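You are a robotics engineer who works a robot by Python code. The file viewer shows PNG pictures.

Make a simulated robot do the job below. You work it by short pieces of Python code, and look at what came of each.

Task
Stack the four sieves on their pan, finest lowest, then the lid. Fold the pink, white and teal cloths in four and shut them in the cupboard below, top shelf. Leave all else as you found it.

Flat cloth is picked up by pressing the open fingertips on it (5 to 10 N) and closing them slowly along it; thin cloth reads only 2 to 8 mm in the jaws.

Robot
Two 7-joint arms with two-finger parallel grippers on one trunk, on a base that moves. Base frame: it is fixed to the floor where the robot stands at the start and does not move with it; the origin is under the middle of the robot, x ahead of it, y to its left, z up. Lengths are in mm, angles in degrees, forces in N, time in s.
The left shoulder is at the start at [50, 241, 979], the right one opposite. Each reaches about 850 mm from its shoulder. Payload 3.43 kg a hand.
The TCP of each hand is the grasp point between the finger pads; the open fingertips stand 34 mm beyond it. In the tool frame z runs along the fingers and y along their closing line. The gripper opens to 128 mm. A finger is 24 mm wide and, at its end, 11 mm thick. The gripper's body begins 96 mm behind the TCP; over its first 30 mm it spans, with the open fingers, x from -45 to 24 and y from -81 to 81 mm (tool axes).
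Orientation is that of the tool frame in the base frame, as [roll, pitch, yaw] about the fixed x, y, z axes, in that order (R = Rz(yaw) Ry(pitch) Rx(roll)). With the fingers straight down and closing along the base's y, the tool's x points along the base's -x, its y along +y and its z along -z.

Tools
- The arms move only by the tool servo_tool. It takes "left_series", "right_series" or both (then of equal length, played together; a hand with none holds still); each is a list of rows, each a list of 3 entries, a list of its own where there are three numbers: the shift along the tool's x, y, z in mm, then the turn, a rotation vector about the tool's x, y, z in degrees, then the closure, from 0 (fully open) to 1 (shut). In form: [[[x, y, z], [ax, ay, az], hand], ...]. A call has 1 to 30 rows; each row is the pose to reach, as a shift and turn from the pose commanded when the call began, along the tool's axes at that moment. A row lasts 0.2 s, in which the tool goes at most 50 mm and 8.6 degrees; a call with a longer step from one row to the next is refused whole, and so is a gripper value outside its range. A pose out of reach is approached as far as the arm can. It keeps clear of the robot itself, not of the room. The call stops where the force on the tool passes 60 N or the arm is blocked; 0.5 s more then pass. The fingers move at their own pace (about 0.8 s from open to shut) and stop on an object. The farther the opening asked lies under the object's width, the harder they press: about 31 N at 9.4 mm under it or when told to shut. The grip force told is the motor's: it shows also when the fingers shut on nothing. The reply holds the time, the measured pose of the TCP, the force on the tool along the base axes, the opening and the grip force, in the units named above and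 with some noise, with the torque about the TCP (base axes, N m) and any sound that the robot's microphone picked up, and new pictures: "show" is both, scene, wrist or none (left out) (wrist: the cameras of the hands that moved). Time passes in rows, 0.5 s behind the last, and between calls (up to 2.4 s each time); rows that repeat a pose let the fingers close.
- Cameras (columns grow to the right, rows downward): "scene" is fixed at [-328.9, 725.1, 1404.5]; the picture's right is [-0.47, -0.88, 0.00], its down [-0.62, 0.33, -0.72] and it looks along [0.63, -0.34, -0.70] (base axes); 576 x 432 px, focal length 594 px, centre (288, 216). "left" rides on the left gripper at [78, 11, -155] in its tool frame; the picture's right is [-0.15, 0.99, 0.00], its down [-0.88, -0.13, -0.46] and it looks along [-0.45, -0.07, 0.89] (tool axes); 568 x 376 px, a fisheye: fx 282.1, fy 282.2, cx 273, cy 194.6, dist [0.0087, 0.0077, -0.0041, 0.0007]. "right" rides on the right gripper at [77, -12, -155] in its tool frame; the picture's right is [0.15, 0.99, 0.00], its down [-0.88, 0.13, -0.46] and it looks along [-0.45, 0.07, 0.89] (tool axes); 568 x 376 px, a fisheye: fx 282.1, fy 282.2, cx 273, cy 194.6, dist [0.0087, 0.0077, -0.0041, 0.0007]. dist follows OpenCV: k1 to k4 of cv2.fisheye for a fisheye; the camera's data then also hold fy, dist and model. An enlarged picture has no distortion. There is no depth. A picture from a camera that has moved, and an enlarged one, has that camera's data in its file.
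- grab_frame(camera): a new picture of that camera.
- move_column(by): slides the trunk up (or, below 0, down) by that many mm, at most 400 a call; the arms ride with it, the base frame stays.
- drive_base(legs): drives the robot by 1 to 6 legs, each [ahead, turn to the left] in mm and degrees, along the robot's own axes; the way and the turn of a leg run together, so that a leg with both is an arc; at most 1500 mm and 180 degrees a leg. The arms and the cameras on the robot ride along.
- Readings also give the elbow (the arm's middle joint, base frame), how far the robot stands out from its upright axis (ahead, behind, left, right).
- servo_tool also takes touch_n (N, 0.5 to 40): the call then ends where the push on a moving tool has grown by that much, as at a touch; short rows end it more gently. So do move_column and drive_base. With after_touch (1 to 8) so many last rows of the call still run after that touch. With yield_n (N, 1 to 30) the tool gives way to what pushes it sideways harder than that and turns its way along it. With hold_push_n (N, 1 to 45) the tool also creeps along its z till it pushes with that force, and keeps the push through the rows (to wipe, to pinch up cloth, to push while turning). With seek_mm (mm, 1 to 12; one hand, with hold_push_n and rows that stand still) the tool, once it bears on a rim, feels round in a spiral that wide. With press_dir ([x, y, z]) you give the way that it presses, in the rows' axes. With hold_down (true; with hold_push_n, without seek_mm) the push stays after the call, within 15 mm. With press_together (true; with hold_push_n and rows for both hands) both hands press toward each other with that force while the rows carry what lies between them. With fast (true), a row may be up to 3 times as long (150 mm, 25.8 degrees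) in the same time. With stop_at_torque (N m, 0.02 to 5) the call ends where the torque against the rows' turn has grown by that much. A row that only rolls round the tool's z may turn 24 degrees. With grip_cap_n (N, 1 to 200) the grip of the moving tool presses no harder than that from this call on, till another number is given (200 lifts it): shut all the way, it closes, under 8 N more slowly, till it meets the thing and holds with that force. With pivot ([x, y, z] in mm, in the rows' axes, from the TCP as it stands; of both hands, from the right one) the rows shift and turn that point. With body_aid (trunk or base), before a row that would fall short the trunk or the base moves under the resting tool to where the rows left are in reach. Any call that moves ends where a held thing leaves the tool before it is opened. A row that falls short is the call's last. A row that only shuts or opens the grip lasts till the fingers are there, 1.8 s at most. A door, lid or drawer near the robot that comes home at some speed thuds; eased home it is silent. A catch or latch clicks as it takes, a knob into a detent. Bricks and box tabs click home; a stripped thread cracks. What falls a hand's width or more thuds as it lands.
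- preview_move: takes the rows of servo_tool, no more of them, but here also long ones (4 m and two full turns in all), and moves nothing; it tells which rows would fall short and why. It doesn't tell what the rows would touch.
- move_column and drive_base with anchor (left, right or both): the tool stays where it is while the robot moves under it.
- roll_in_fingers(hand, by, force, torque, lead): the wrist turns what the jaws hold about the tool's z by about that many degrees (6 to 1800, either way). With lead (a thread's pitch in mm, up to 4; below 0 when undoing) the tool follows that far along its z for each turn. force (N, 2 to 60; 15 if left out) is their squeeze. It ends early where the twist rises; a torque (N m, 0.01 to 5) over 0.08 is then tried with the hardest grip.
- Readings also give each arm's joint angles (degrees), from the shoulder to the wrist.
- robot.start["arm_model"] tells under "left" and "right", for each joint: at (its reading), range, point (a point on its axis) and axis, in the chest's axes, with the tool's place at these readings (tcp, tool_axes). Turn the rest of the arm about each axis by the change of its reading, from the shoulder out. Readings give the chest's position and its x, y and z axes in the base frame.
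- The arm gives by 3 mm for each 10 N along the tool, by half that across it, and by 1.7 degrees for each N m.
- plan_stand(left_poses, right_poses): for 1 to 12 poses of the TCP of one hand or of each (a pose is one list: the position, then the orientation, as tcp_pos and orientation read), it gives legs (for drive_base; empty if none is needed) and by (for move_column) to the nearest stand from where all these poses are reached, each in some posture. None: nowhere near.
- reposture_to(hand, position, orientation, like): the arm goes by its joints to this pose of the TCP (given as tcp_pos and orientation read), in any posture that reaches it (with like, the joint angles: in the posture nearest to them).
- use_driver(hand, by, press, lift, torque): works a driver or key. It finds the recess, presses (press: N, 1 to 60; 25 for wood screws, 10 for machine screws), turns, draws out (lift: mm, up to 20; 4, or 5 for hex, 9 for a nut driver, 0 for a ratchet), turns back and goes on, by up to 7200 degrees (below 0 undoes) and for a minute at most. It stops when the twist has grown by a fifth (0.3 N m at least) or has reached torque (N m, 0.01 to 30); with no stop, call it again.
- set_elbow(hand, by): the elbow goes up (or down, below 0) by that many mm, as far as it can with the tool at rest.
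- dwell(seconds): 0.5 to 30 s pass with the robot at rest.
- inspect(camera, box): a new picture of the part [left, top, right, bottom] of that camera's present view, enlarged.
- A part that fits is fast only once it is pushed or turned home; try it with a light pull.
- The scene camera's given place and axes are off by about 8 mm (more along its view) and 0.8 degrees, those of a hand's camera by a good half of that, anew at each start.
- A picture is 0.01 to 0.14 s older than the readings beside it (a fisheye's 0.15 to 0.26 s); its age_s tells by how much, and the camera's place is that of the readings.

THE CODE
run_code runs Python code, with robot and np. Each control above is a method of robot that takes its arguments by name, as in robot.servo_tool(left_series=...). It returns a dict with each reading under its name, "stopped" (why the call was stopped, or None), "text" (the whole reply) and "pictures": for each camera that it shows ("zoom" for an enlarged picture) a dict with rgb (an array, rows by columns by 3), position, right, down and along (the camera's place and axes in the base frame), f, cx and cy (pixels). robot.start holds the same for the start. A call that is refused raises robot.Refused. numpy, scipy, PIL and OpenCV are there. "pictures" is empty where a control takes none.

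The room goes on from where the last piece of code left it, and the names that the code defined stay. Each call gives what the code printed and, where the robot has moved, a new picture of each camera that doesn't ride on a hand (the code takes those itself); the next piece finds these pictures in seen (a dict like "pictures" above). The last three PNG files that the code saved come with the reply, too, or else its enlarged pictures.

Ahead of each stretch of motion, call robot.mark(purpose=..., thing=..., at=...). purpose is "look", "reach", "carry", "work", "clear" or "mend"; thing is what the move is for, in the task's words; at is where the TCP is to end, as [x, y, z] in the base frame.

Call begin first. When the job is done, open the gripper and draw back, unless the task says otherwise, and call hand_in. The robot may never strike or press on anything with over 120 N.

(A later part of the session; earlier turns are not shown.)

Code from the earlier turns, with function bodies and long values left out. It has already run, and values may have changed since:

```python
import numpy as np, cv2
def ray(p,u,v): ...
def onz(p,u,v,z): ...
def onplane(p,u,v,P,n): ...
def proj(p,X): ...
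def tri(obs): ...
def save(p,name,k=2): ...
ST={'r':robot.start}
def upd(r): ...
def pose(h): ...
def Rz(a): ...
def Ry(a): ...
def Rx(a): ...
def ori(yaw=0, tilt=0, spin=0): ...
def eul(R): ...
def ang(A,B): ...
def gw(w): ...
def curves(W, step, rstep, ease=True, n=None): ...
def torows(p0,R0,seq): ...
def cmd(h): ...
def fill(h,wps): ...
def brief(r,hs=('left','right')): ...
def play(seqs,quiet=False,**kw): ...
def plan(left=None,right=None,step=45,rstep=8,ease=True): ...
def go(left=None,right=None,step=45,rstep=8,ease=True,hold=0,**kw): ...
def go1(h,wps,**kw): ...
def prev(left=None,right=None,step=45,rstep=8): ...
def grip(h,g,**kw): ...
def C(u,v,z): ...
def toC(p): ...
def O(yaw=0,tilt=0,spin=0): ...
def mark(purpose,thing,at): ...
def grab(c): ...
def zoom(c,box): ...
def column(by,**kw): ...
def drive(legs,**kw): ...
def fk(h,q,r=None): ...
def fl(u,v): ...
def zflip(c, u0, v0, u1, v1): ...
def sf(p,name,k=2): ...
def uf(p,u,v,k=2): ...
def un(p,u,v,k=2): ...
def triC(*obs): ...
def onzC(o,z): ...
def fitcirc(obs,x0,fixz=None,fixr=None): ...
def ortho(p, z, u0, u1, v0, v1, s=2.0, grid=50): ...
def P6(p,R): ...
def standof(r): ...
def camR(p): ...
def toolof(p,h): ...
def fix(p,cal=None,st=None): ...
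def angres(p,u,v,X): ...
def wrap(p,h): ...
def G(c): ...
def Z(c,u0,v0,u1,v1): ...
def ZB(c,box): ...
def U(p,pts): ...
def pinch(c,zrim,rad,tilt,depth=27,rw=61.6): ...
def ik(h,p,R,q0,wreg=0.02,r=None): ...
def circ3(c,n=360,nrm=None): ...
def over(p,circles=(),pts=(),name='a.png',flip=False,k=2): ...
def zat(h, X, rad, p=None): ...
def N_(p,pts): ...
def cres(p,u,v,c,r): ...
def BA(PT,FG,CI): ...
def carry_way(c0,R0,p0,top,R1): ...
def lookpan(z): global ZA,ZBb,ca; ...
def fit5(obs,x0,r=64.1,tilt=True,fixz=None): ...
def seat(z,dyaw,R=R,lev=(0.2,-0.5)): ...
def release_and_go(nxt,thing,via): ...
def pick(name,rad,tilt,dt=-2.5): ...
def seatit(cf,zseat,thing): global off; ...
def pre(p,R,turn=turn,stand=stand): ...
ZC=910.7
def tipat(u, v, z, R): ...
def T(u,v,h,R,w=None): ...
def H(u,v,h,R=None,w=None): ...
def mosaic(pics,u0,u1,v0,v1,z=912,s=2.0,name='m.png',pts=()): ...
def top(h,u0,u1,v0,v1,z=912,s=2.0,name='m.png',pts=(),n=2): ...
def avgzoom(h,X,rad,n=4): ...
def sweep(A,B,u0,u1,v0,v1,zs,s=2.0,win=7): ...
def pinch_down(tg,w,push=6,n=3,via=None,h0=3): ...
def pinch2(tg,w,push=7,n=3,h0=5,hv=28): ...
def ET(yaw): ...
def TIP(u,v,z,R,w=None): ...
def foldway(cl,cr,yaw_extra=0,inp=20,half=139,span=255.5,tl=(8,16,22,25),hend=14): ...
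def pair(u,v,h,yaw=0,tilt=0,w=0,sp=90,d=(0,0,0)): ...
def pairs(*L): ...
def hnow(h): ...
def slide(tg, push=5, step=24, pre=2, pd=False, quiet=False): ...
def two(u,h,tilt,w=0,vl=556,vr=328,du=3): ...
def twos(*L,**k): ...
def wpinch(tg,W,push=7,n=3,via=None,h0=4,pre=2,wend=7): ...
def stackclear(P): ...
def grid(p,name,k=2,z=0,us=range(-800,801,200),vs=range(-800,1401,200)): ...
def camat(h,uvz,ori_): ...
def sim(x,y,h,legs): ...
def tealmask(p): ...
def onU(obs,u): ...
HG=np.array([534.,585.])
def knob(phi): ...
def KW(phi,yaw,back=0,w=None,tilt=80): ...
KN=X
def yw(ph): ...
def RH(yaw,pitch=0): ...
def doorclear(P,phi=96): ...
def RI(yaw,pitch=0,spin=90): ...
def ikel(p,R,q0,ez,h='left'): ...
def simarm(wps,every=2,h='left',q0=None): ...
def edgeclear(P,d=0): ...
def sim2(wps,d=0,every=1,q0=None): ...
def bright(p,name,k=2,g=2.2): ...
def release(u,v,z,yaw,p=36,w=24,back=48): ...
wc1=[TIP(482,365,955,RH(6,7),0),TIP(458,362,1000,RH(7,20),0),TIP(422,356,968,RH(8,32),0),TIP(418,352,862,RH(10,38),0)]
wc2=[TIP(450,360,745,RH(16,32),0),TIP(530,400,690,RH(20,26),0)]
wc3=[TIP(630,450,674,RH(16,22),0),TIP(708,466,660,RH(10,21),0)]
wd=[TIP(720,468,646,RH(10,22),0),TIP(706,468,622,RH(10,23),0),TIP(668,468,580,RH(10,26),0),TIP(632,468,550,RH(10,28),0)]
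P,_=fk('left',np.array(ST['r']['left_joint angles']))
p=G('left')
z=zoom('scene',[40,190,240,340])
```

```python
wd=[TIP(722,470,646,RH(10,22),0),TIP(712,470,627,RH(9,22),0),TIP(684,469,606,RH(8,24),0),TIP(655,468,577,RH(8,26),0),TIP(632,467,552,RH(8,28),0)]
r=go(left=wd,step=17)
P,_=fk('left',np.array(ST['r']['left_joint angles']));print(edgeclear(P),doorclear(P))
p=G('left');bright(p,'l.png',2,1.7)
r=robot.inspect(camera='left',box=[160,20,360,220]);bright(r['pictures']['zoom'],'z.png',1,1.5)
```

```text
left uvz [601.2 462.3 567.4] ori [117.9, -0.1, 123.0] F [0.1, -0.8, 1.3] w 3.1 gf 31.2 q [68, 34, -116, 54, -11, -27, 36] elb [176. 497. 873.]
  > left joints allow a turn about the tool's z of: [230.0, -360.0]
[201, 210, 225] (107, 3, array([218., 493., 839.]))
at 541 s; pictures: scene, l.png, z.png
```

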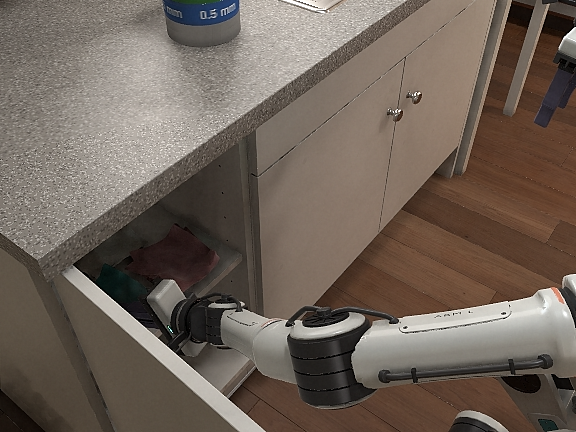

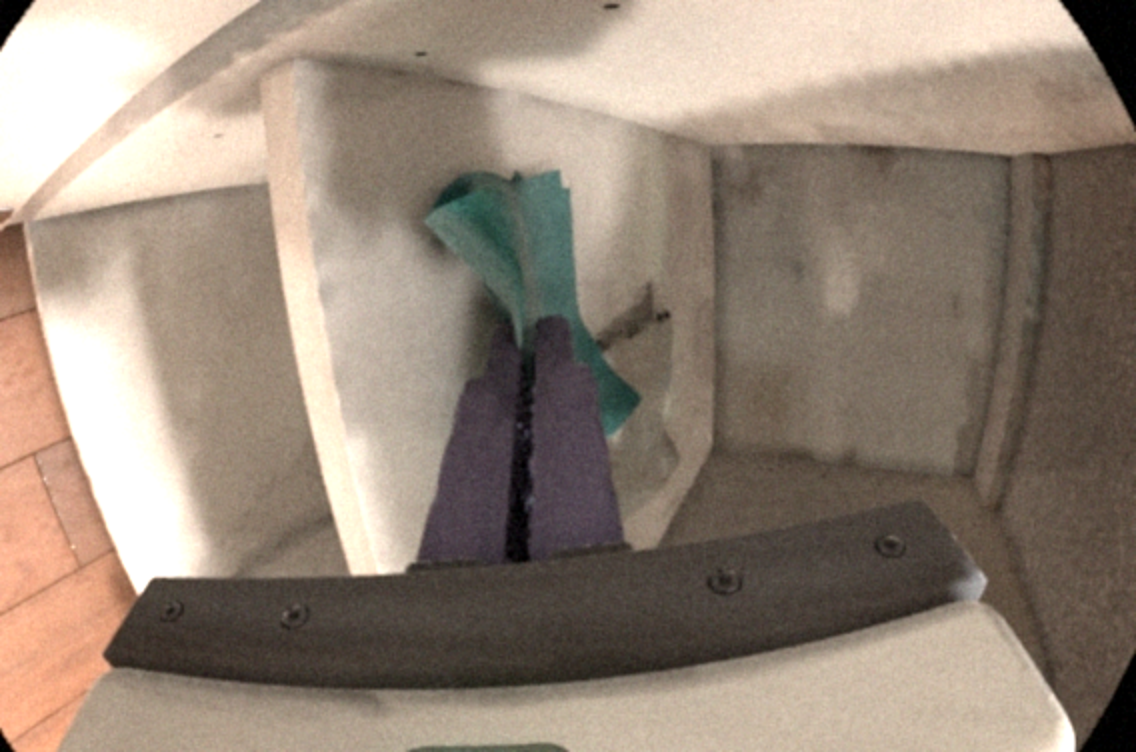

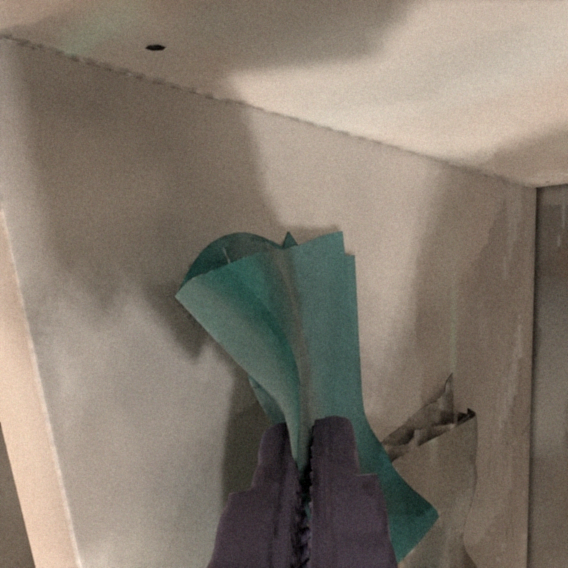

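```python
r=go(left=[TIP(611,466,532,RH(8,29),0)],step=12,touch_n=7)
print(r['stopped'],hnow('left'))
p=G('left');bright(p,'l0.png',2,1.7)
```

```text
left uvz [580.9 461.4 548.6] ori [119.0, -0.1, 123.1] F [-0.7, 1.9, 1.0] w 3.1 gf 30.6 q [66, 36, -115, 57, -12, -29, 37] elb [167. 505. 866.]
  > left joints allow a turn about the tool's z of: [230.0, -340.0]
None (np.float64(610.36912096231), np.float64(465.6369964487552), np.float64(-378.58350198253436))
at 542 s; pictures: scene, l0.png
```

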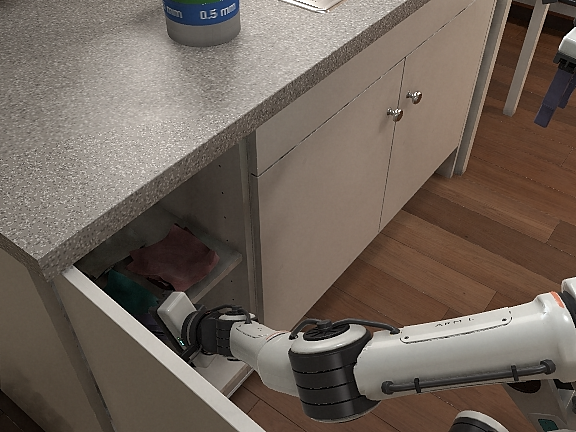

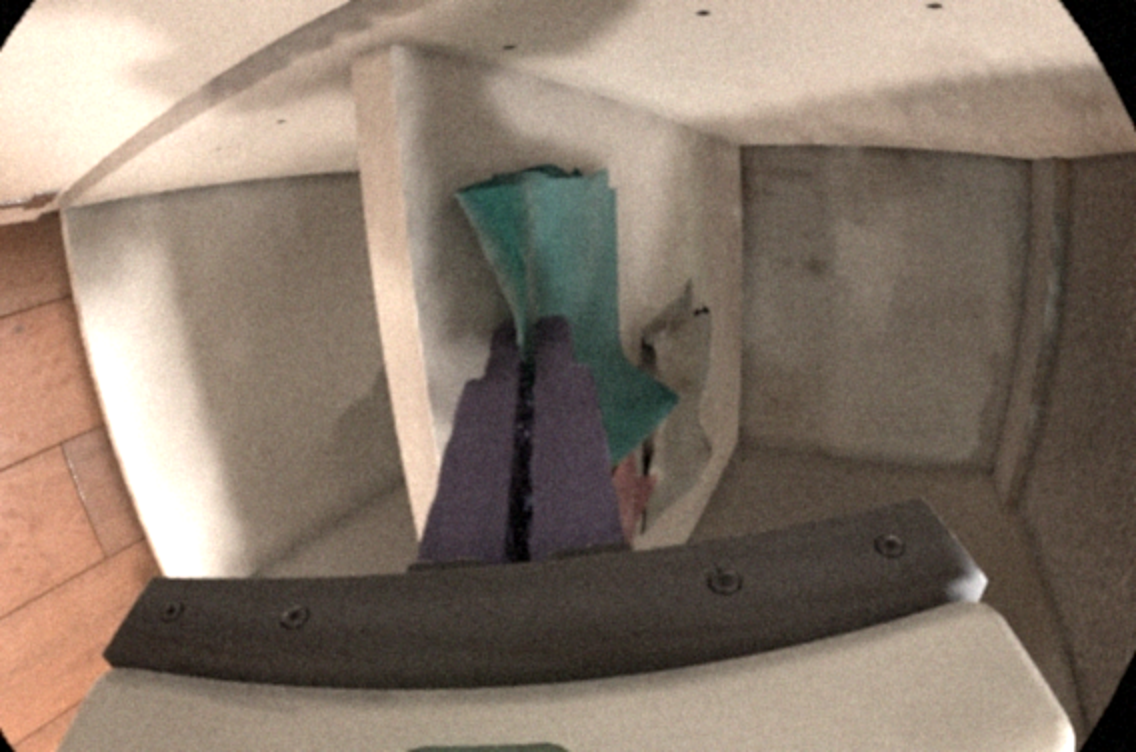

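```python
w5=release(611,466,532,8,p=29,back=50)
w5[2]=TIP(567,459,548,RH(11,30),24)
w6=[TIP(545,430,660,RH(14,38),24)]
w7=[TIP(440,420,770,RH(8,48),10),TIP(330,480,890,RH(0,62),0),TIP(225,585,920,RH(-6,68),0),TIP(175,662,900,RH(-10,68),0),TIP(170,655,836,RH(-10,68),0)]
qq=sim2(w5+w6+w7,0,1)
print(prev(left=w5+w6+w7)['text'][:300])
```

```text
[  69.   39. -117.   62.  -10.  -32.   35.] 0.0 elb [166. 514. 877.] tip [604. 466. 543.] (91, 2) [215, 225, 240]
[  72.   44. -118.   77.   -4.  -42.   31.] 0.0 elb [155. 536. 893.] tip [564. 455. 552.] (75, 3) [226, 237, 247]
[  80.   46. -120.   86.    8.  -46.   22.] 0.0 elb [154. 548. 927.] tip [555. 444. 592.] (79, 3) [191, 196, 209]
[  87.   48. -121.   93.   18.  -49.   14.] 0.0 elb [151. 556. 956.] tip [550. 436. 634.] (91, 3) [150, 156, 172]
[  95.   51. -121.   98.   29.  -52.    6.] 0.0 elb [144. 564. 983.] tip [539. 425. 675.] (109, 3) [115, 122, 141]
[ 101.   55. -121.  106.   37.  -55.   -0.] 0.0 elb [ 125.  579. 1003.] tip [511. 417. 708.] (123, 3) [101, 109, 131]
[ 107.   60. -120.  114.   44.  -59.   -6.] 0.0 elb [  99.  597. 1016.] tip [476. 414. 736.] (133, 3) [98, 108, 133]
[ 113.   66. -119.  120.   52.  -62.  -15.] 0.0 elb [  68.  614. 1023.] tip [444. 419. 766.] (142, 3) [97, 109, 143]
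[ 119.   72. -116.  122.   64.  -67.  -26.] 0.0 elb [  39.  626. 1024.] tip [417. 430. 799.] (153, 6) [93, 109, 158]
[ 124.   76. -113.  123.   74.  -73.  -36.] 0.0 elb [  16.  634. 1023.] tip [392. 443. 833.] (141, 6) [98, 123, 180]
[ 129.   79. -109.  121.   83.  -80.  -45.] 0.0 elb [  -2.  640. 1020.] tip [365. 459. 865.] (130, 6) [121, 150, 210]
[ 134.   83. -106.  119.   91.  -89.  -53.] 0.0 elb [ -19.  644. 1013.] tip [333. 478. 889.] (121, 6) [154, 185, 246]
[ 137.   88. -103.  119.   95.  -96.  -60.] 0.0 elb [-41. 648. 996.] tip [299. 505. 903.] (108, 6) [189, 220, 281]
[ 139.   93. -100.  117.   97. -103.  -67.] 0.0 elb [-59. 650. 979.] tip [268. 535. 913.] (94, 6) [221, 252, 313]
[ 141.   97.  -97.  113.   97. -110.  -75.] 0.0 elb [-73. 650. 963.] tip [239. 569. 919.] (82, 6) [250, 281, 342]
[ 123.  101.  -78.  110.   98. -112.  -85.] 0.0 elb [-101.  648.  958.] tip [211. 604. 919.] (74, 6) [276, 307, 368]
[ 116.  106.  -72.  106.   98. -112.  -95.] 0.0 elb [-128.  644.  953.] tip [188. 641. 912.] (72, 6) [297, 328, 389]
[ 116.  111.  -75.  105.   97. -109. -102.] 0.0 elb [-152.  638.  941.] tip [174. 662. 884.] (59, 6) [307, 337, 396]
[ 116.  115.  -80.  109.   96. -104. -103.] 0.0 elb [-171.  630.  930.] tip [172. 658. 851.] (38, 6) [308, 336, 394]
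[ 115.  117.  -82.  111.   96. -101. -104.] 0.0 elb [-180.  626.  926.] tip [170. 655. 836.] (32, 6) [310, 338, 395]
20 rows: every row is in reach
every row is in reach
at 542 s; pictures: scene
```

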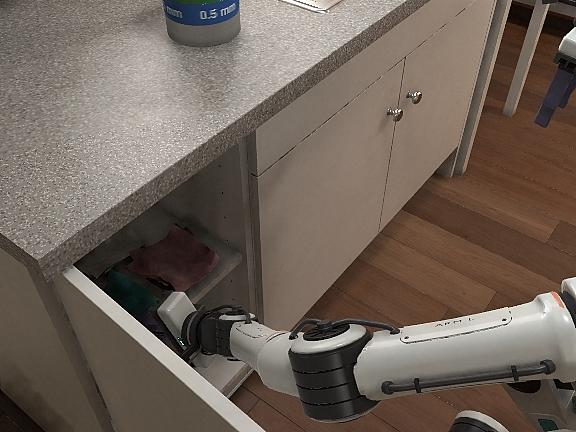

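```python
w5[2]=TIP(567,455,548,RH(13,30),24)
w6=[TIP(548,415,665,RH(14,38),24)]
mark('clear','teal cloth',w6[0][0])
r=go(left=w5[:2],step=8)
r=go(left=w5[2:]+w6,step=25)
P,_=fk('left',np.array(ST['r']['left_joint angles']));print(edgeclear(P),doorclear(P))
p=G('left');bright(p,'l.png',2,1.6)
s=grab('scene');z=zoom('scene',[70,205,240,332]);bright(z,'z.png',1,1.8)
top('left',550,920,200,580,z=524,s=2.2,name='m.png')
```

```text
left uvz [583.2 461.6 558.6] ori [119.0, 0.0, 123.0] F [-1.6, 1.1, 0.1] w 24.2 gf 0.0 q [68, 37, -115, 58, -10, -29, 35] elb [168. 509. 873.]
  > left joints allow a turn about the tool's z of: [230.0, -330.0]
  left uvz [520.9 408.7 685.3] ori [127.8, 0.0, 128.9] F [0.8, 1.9, -0.4] w 24.2 gf 0.1 q [92, 47, -120, 96, 26, -53, 10] elb [155. 552. 974.]
  > left joints allow a turn about the tool's z of: [200.0, -270.0]
[122, 129, 147] (109, 3, array([186., 530., 953.]))
at 545 s; pictures: scene, l.png, z.png, m.png
```

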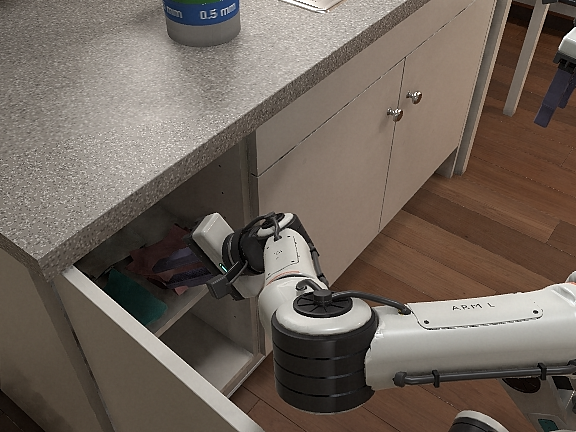

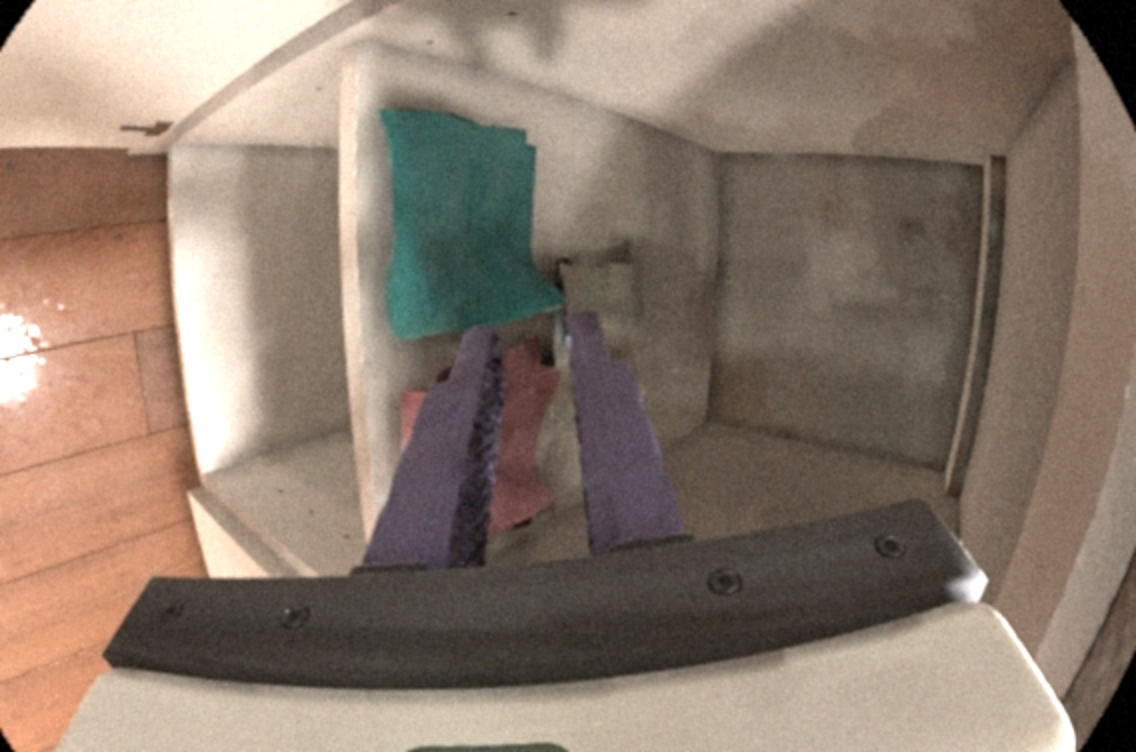

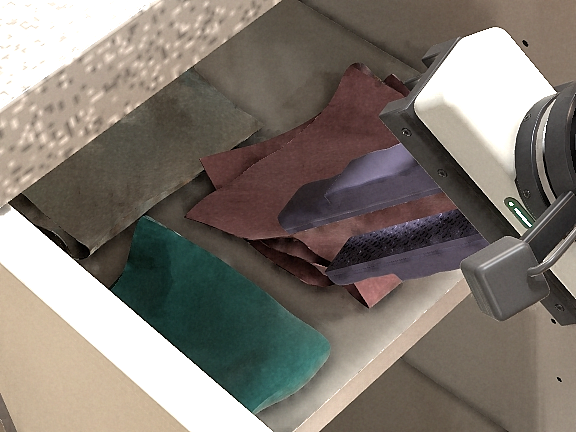

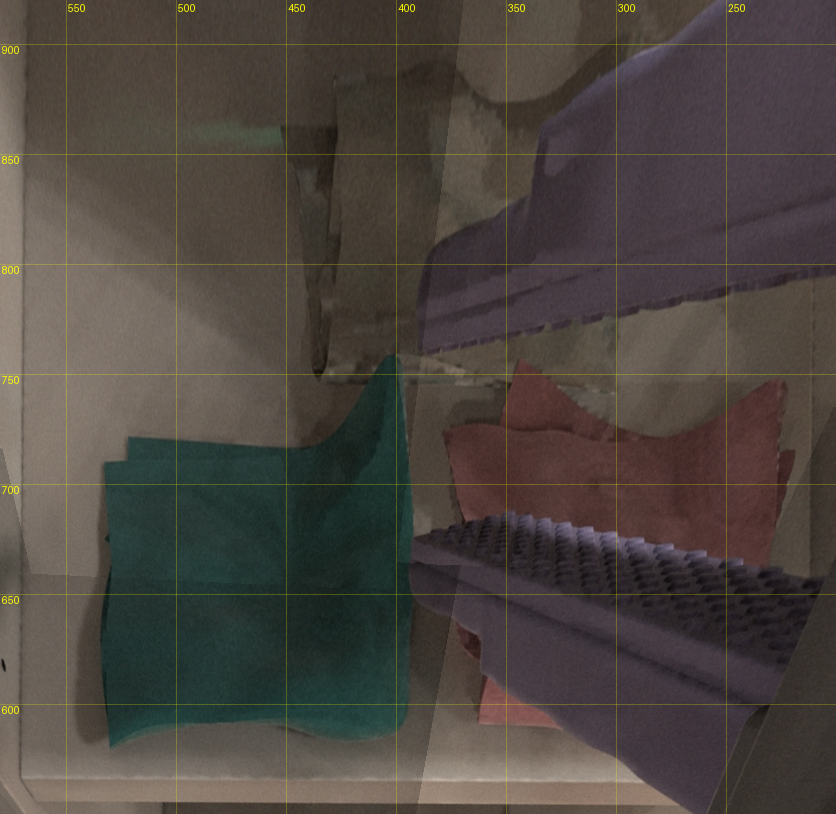

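```python
mark('reach','cupboard door',TIP(170,655,836,RH(-10,68),0)[0])
r=go(left=[TIP(452,418,760,RH(8,47),0)],step=40)
P,_=fk('left',np.array(ST['r']['left_joint angles']));print(edgeclear(P),doorclear(P))
p=G('left');bright(p,'l.png',2,1.4)
s=grab('scene');z=zoom('scene',[120,215,225,300]);bright(z,'z.png',2,2.2)
top('left',560,790,200,420,z=524,s=3.6,name='m.png')
```

```text
left uvz [427.9 414.6 784.6] ori [137.0, -0.1, 122.7] F [-1.0, 0.1, 0.3] w 0.0 gf 22.8 q [112, 65, -120, 119, 50, -60, -13] elb [  72.  611. 1023.]
  > left joints allow a turn about the tool's z of: [170.0, -190.0]
[97, 108, 139] (141, 3, array([ 129.,  563., 1007.]))
at 547 s; pictures: scene, l.png, z.png, m.png
```

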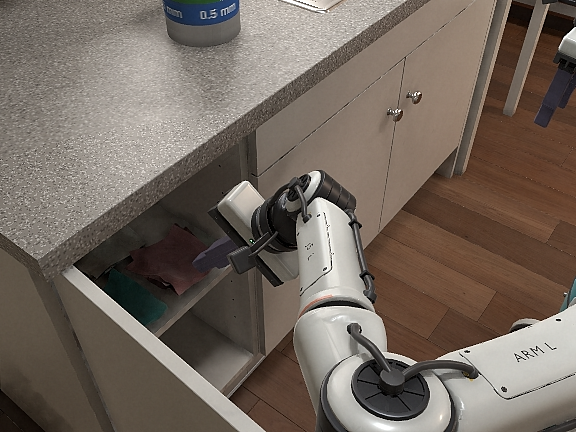

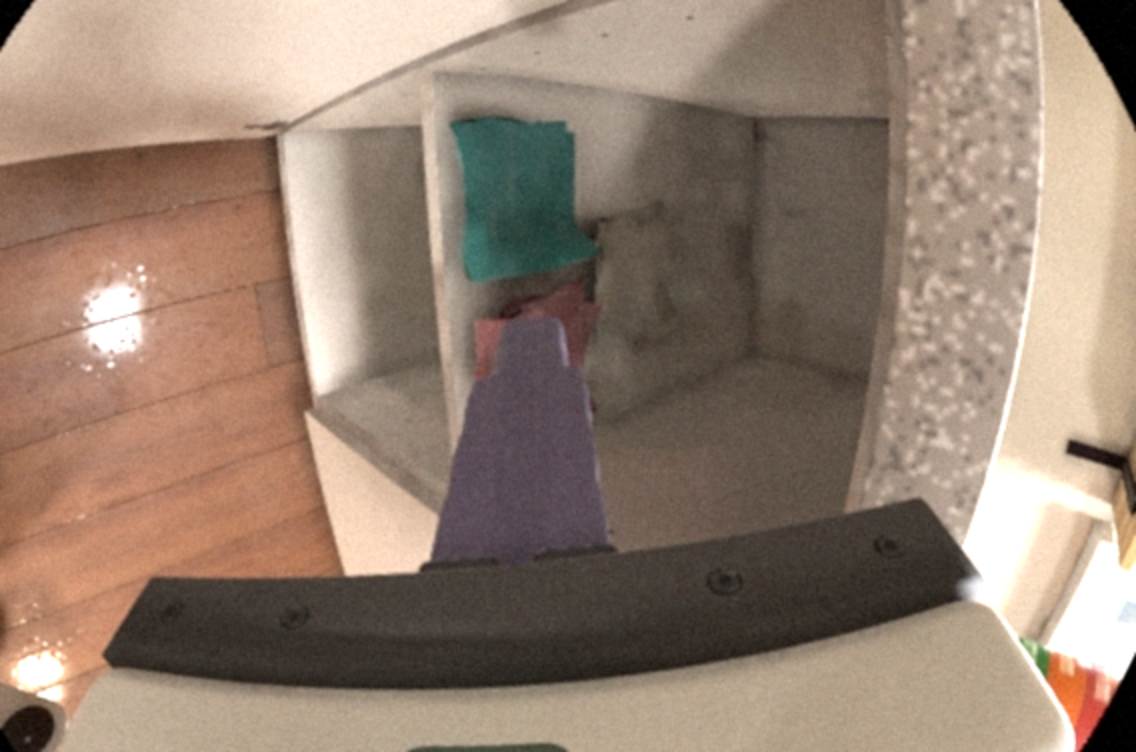

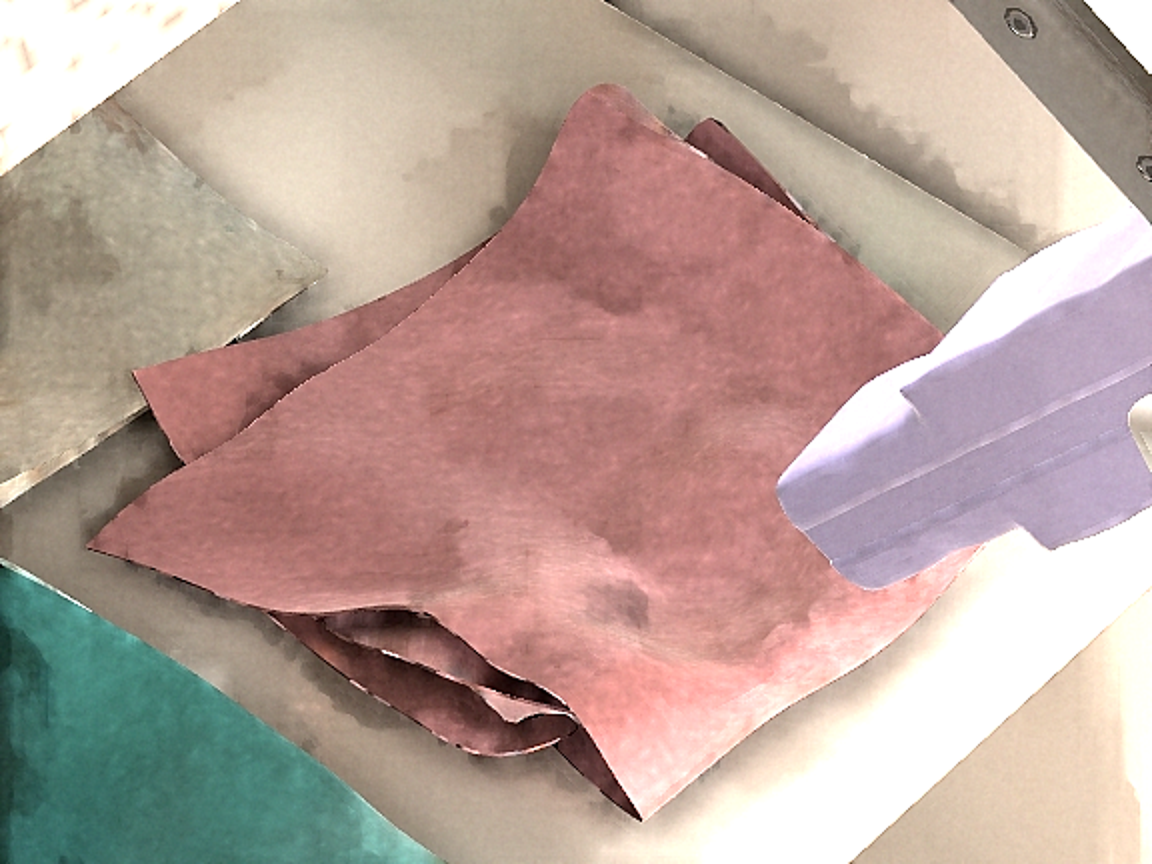

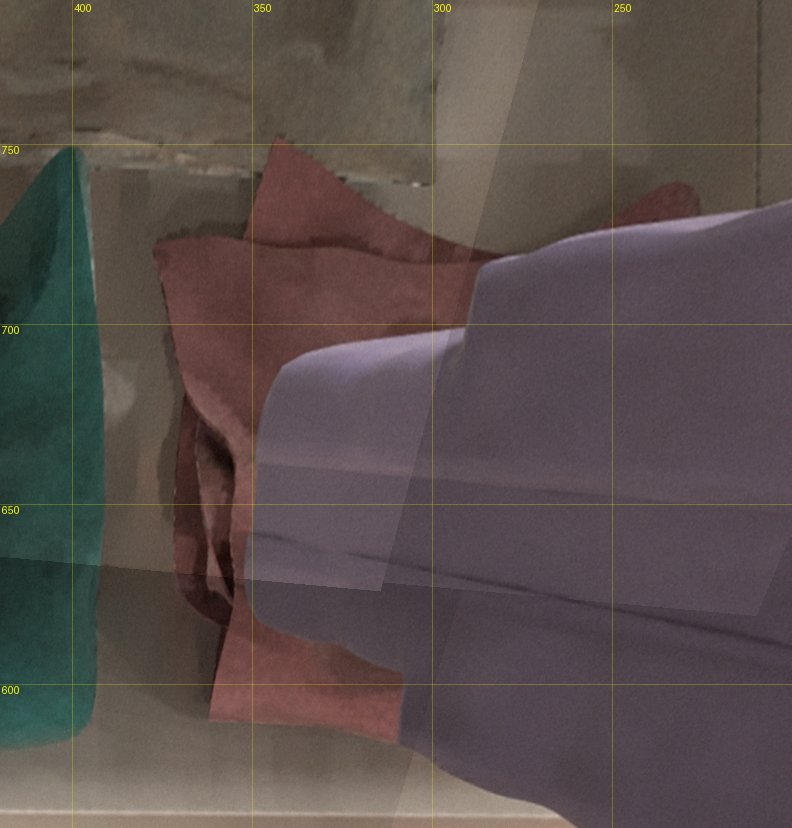

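```python
def DP(phi,gap=0,z=None,r=300):
    a=np.radians(phi);d=np.array([-np.sin(a),-np.cos(a)]);n=np.array([-np.cos(a),np.sin(a)])
    yaw=np.interp(phi,[0,30,60,96],[0,-4,-8,-10]);pit=np.interp(phi,[0,15,30,45,60,96],[26,38,50,58,62,60])
    z=np.interp(phi,[0,30,96],[803,812,822]) if z is None else z
    R=RH(yaw,pit);Rc=np.array([toC(R[:,i])-toC(np.zeros(3)) for i in range(3)]).T
    s=12*abs(Rc[:2,0]@n)+11*abs(Rc[:2,1]@n)
    x=HG+r*d+(s+gap)*n
    return TIP(x[0],x[1],z,R,0)
w7=[TIP(385,450,860,RH(2,56),0),TIP(310,530,910,RH(-4,60),0),TIP(255,620,912,RH(-9,60),0),DP(96,28,885),DP(96,16)]
w8=[DP(ph) for ph in (92,84,76,68,60,52,44,36,28,20,12,6,0)]
qq=sim2(w7+w8,0,1)
print(prev(left=w7+w8)['text'][:300])
```

```text
[ 116.   67. -119.  120.   57.  -62.  -20.] 0.0 elb [  61.  616. 1028.] tip [442. 422. 781.] (149, 3) [87, 99, 138]
[ 122.   71. -116.  120.   68.  -67.  -30.] 0.0 elb [  38.  625. 1031.] tip [421. 432. 818.] (151, 6) [78, 98, 152]
[ 128.   75. -113.  120.   78.  -74.  -40.] 0.0 elb [  16.  633. 1029.] tip [395. 445. 850.] (140, 6) [91, 119, 179]
[ 132.   80. -110.  120.   85.  -80.  -49.] 0.0 elb [  -7.  641. 1019.] tip [367. 464. 877.] (128, 6) [120, 151, 212]
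[ 136.   85. -107.  118.   90.  -87.  -57.] 0.0 elb [ -30.  646. 1004.] tip [341. 492. 898.] (112, 6) [150, 181, 242]
[ 138.   90. -104.  116.   93.  -93.  -66.] 0.0 elb [-50. 650. 986.] tip [315. 524. 909.] (94, 6) [178, 209, 270]
[ 140.   96. -102.  114.   94.  -98.  -76.] 0.0 elb [-71. 650. 962.] tip [289. 559. 911.] (75, 6) [202, 233, 294]
[ 141.  101.  -99.  110.   94. -102.  -85.] 0.0 elb [-87. 648. 944.] tip [267. 597. 912.] (65, 6) [224, 255, 316]
[ 142.  104.  -97.  105.   93. -105.  -95.] 0.0 elb [-98. 646. 930.] tip [248. 635. 908.] (66, 6) [241, 271, 332]
[ 141.  109.  -99.  104.   91. -103. -101.] 0.0 elb [-115.  640.  910.] tip [240. 656. 875.] (53, 6) [245, 274, 334]
[ 139.  114. -103.  109.   88.  -97. -102.] 0.0 elb [-134.  632.  889.] tip [239. 650. 832.] (35, 6) [246, 273, 330]
[ 139.  117. -104.  117.   88.  -96.  -96.] 0.0 elb [-142.  627.  881.] tip [235. 613. 821.] (-2, 6) [251, 277, 334]
[ 139.  116. -106.  125.   88.  -96.  -87.] 0.0 elb [-140.  628.  883.] tip [234. 570. 820.] (27, 6) [252, 278, 334]
[ 138.  113. -108.  132.   88.  -94.  -77.] 0.0 elb [-129.  634.  896.] tip [239. 526. 819.] (70, 6) [246, 273, 329]
[ 138.  106. -111.  136.   87.  -90.  -66.] 0.0 elb [-106.  644.  921.] tip [251. 484. 818.] (111, 6) [235, 261, 317]
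[ 136.   97. -114.  138.   86.  -85.  -55.] 0.0 elb [-72. 650. 957.] tip [269. 445. 816.] (149, 6) [218, 244, 299]
[ 133.   87. -116.  139.   82.  -79.  -43.] 0.0 elb [-36. 648. 991.] tip [292. 407. 815.] (170, 3) [196, 222, 277]
[ 130.   77. -117.  138.   77.  -73.  -32.] 0.0 elb [   5.  637. 1023.] tip [321. 373. 814.] (175, 3) [170, 195, 250]
[ 125.   69. -117.  136.   68.  -69.  -22.] 0.0 elb [  45.  620. 1043.] tip [355. 344. 813.] (179, 3) [140, 164, 218]
[ 120.   61. -117.  133.   58.  -66.  -12.] 0.0 elb [  81.  600. 1051.] tip [394. 320. 811.] (180, 3) [108, 129, 182]
[ 115.   55. -117.  128.   45.  -65.   -3.] 0.0 elb [ 113.  579. 1048.] tip [436. 301. 808.] (176, 3) [80, 95, 144]
[ 109.   49. -117.  122.   34.  -64.    3.] 0.0 elb [ 139.  560. 1037.] tip [480. 290. 806.] (170, 3) [59, 64, 104]
[ 105.   46. -117.  117.   25.  -63.    7.] 0.0 elb [ 155.  546. 1026.] tip [513. 286. 804.] (163, 2) [50, 51, 74]
[ 103.   45. -116.  114.   22.  -62.    9.] 0.0 elb [ 162.  540. 1020.] tip [529. 285. 803.] (160, 2) [46, 46, 61]
24 rows: every row is in reach
every row is in reach
at 547 s; pictures: scene
```

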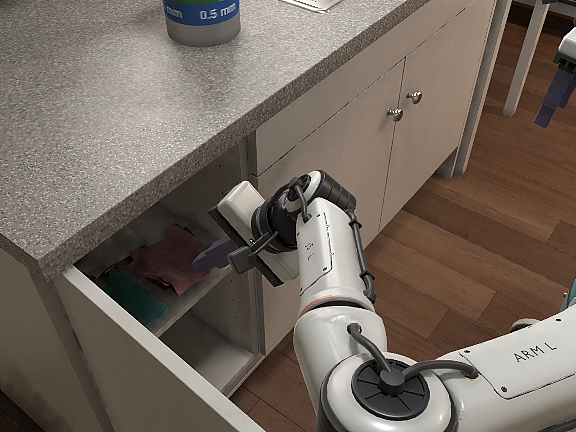

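```python
mark('reach','cupboard door',DP(96,10)[0])
r=go(left=w7[:4],step=42)
P,_=fk('left',np.array(ST['r']['left_joint angles']));print(edgeclear(P),doorclear(P))
p=G('left');bright(p,'l.png',2,1.2)
top('left',100,560,500,720,z=868,s=2.0,name='m.png')
```

```text
left uvz [222.2 659.9 913.8] ori [149.8, 0.1, 104.9] F [-0.7, 1.1, 0.9] w 0.0 gf 23.1 q [142, 108, -98, 103, 90, -104, -101] elb [-111.  641.  913.]
  > left joints allow a turn about the tool's z of: [70.0, -270.0]
[247, 276, 336] (59, 6, array([222., 660., 914.]))
at 550 s; pictures: scene, l.png, m.png
```

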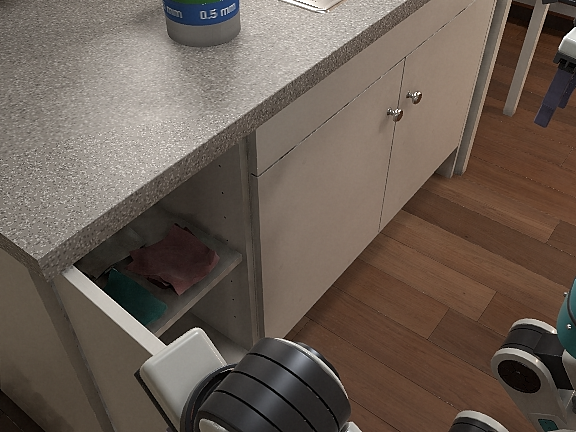

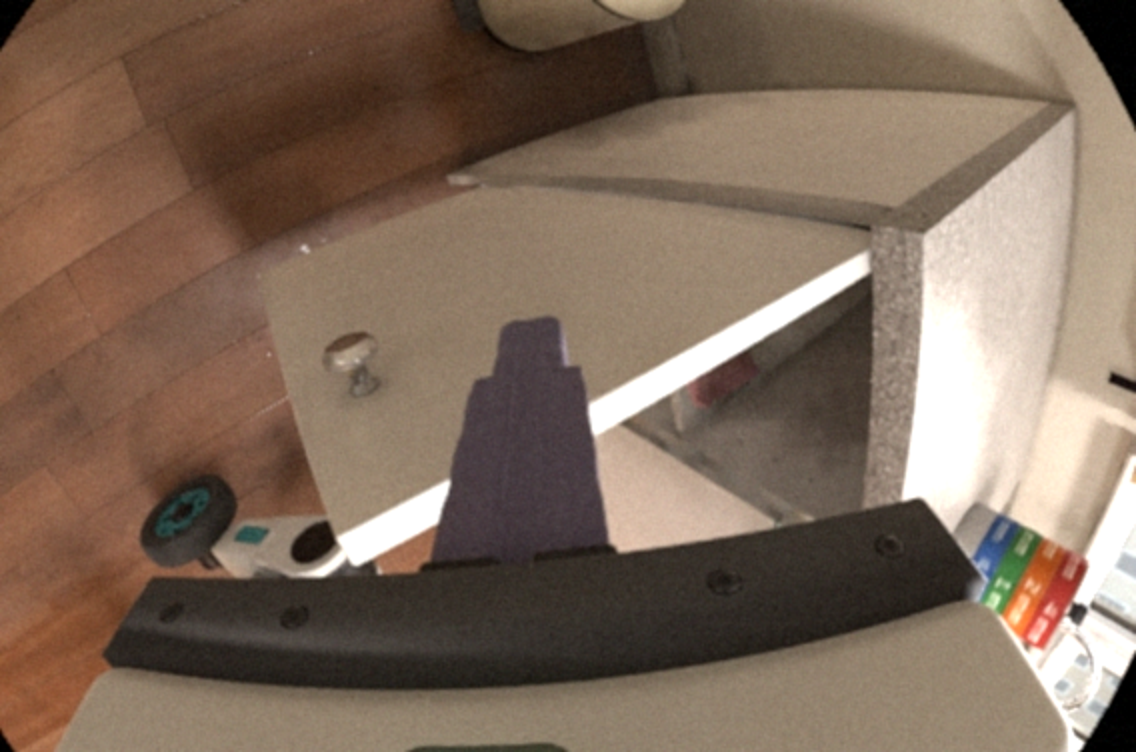

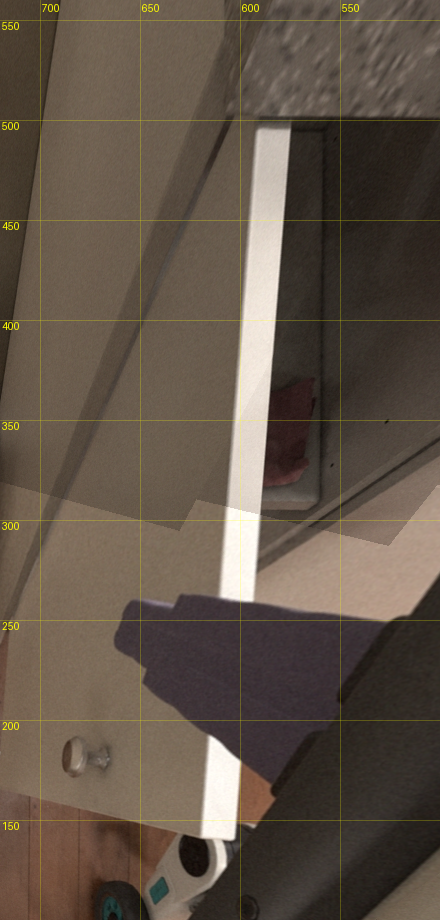

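```python
r=go(left=[DP(96,10)],step=30)
mark('work','cupboard door',DP(0)[0])
r=go(left=[DP(ph) for ph in (93,84,76,68,60,52,44,36,28,20,14,9)],step=20)
print(r['stopped'],hnow('left'))
p=G('left');bright(p,'l.png',2,1.2)
```

```text
left uvz [220.8 642.  852. ] ori [149.8, 0.0, 105.0] F [0.3, -0.5, 1.2] w 0.0 gf 22.8 q [137, 115, -103, 111, 88, -95, -100] elb [-142.  629.  886.]
  > left joints allow a turn about the tool's z of: [70.0, -270.0]
  left uvz [450.4 290.7 824.9] ori [123.1, 0.0, 113.6] F [-1.0, 0.0, 0.3] w 0.0 gf 23.2 q [110, 49, -118, 122, 33, -63, 4] elb [ 138.  559. 1043.]
  > left joints allow a turn about the tool's z of: [200.0, -270.0]
  > heard: click
None (np.float64(478.82771288626884), np.float64(290.0135957231166), np.float64(-104.36746667449063))
at 557 s; pictures: scene, l.png
```

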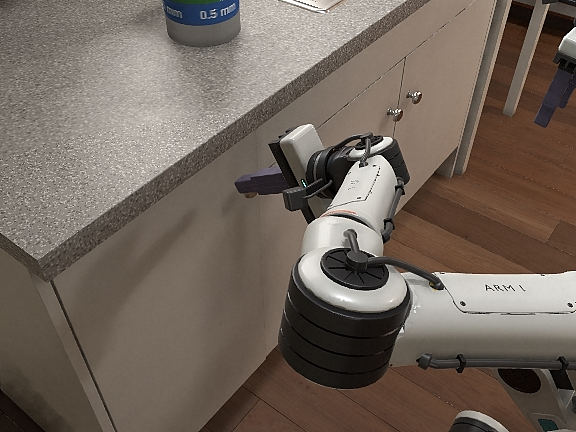

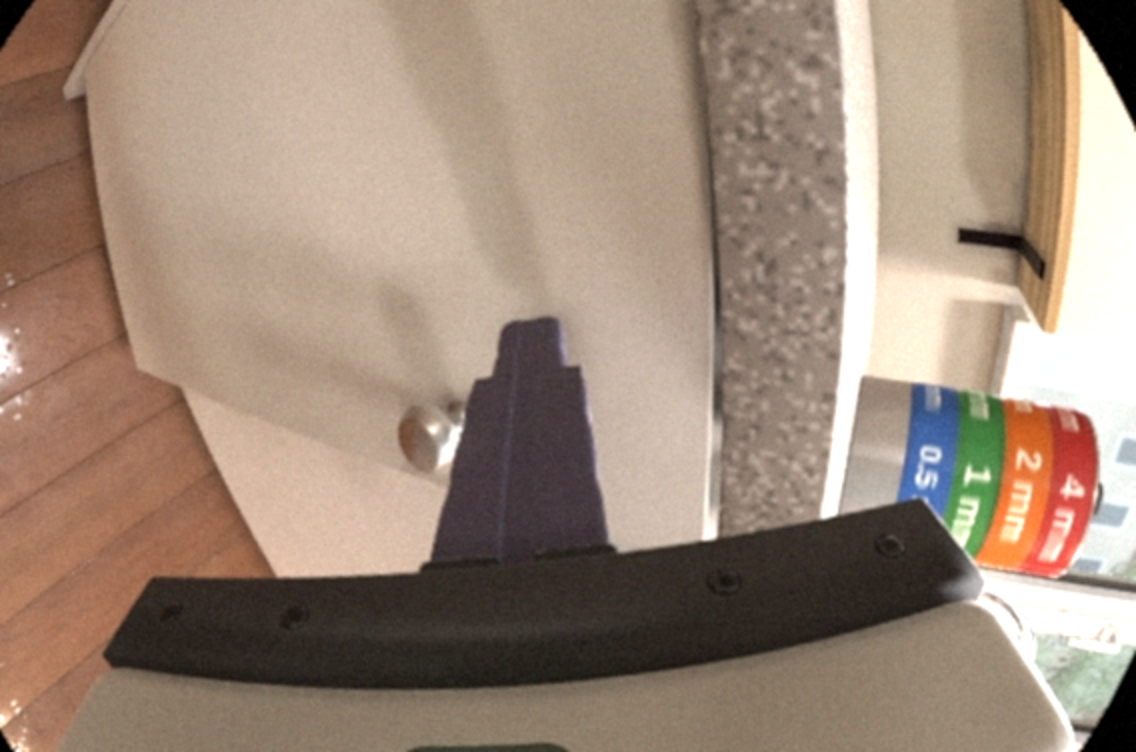

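```python
k=onzC(un(p,428,438),748.7);print('knob',np.round(k,1),KN)
print('bottom corner',[np.round(onU(un(p,137,368),u)) for u in (480,500,520,534)])
print('neighbour bottom',np.round(onU(un(p,181,388),534)),np.round(onU(un(p,272,575),534)))
print('hinge bottom',np.round(onU(un(p,87,95),534)))
s=grab('scene');z=zoom('scene',[190,120,350,380]);save(z,'z.png',2)
```

```text
knob [467.  246.4 748.7] [509.1 238.5 748.7]
bottom corner [array([480., 206., 185.]), array([500., 183.,  86.]), array([520., 161., -14.]), array([534., 145., -84.])]
neighbour bottom [534. 142. 149.] [ 534. -231.  112.]
hinge bottom [534. 553. 153.]
at 557 s; pictures: z.png
```

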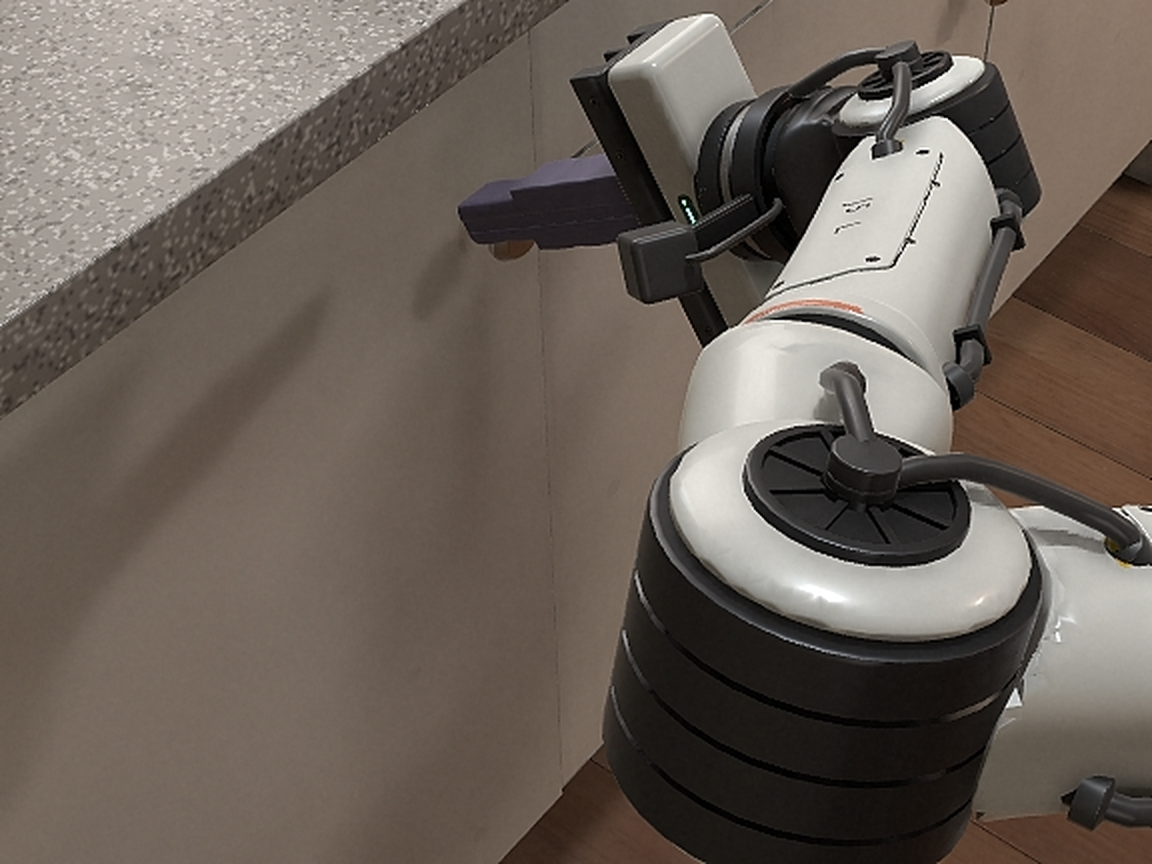

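```python
p=G('left');bright(p,'l.png',2,1.2);print(p['age_s'])
s=grab('scene');z=zoom('scene',[190,120,350,380]);save(z,'z.png',2)
```

```text
0.225
at 557 s; pictures: l.png, z.png
```

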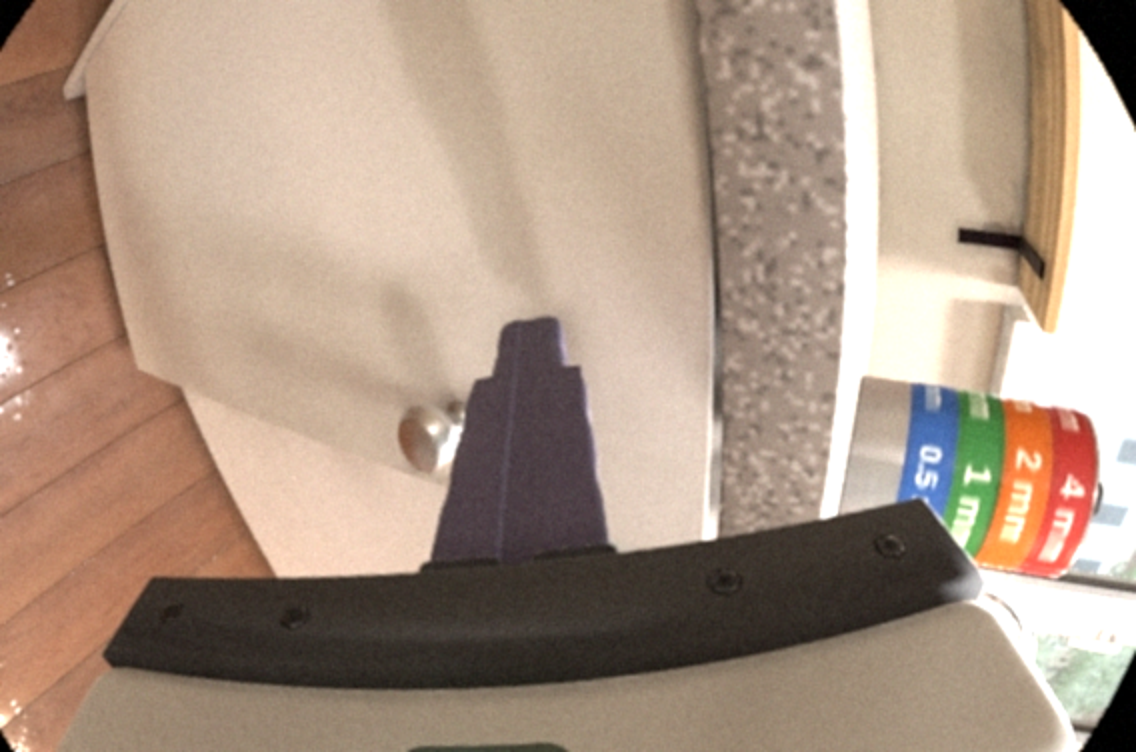

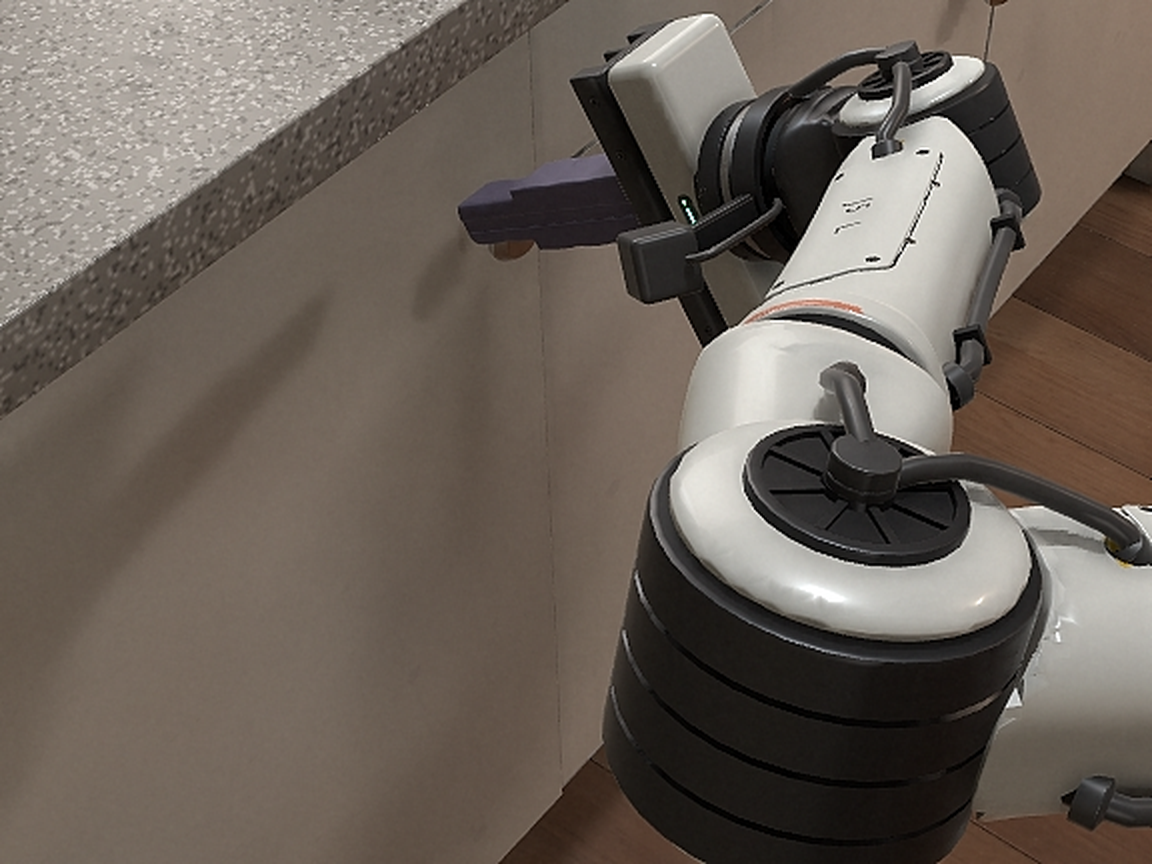

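```python
def projC(pic,X):
    d=C(*X)-np.array(pic['position']);zz=d@np.array(pic['along'])
    return np.array([pic['cx']+pic['f']*(d@np.array(pic['right']))/zz,pic['cy']+pic['f']*(d@np.array(pic['down']))/zz])
for ph in (0,3,7):
    print(ph,projC(z,knob(ph))*2)
t=hnow('left');print('tip',projC(z,(t[0],t[1],t[2]+ZC))*2)
r=robot.inspect(camera='left',box=[40,120,260,280]);bright(r['pictures']['zoom'],'z2.png',2,1.1);print(r.get('time'),r['pictures']['zoom'].get('age_s'))
```

```text
0 [511.  217.4]
3 [536.7 233.8]
7 [569.5 257.5]
tip [484.6 208.4]
None 0.225
at 557 s; pictures: z2.png
```

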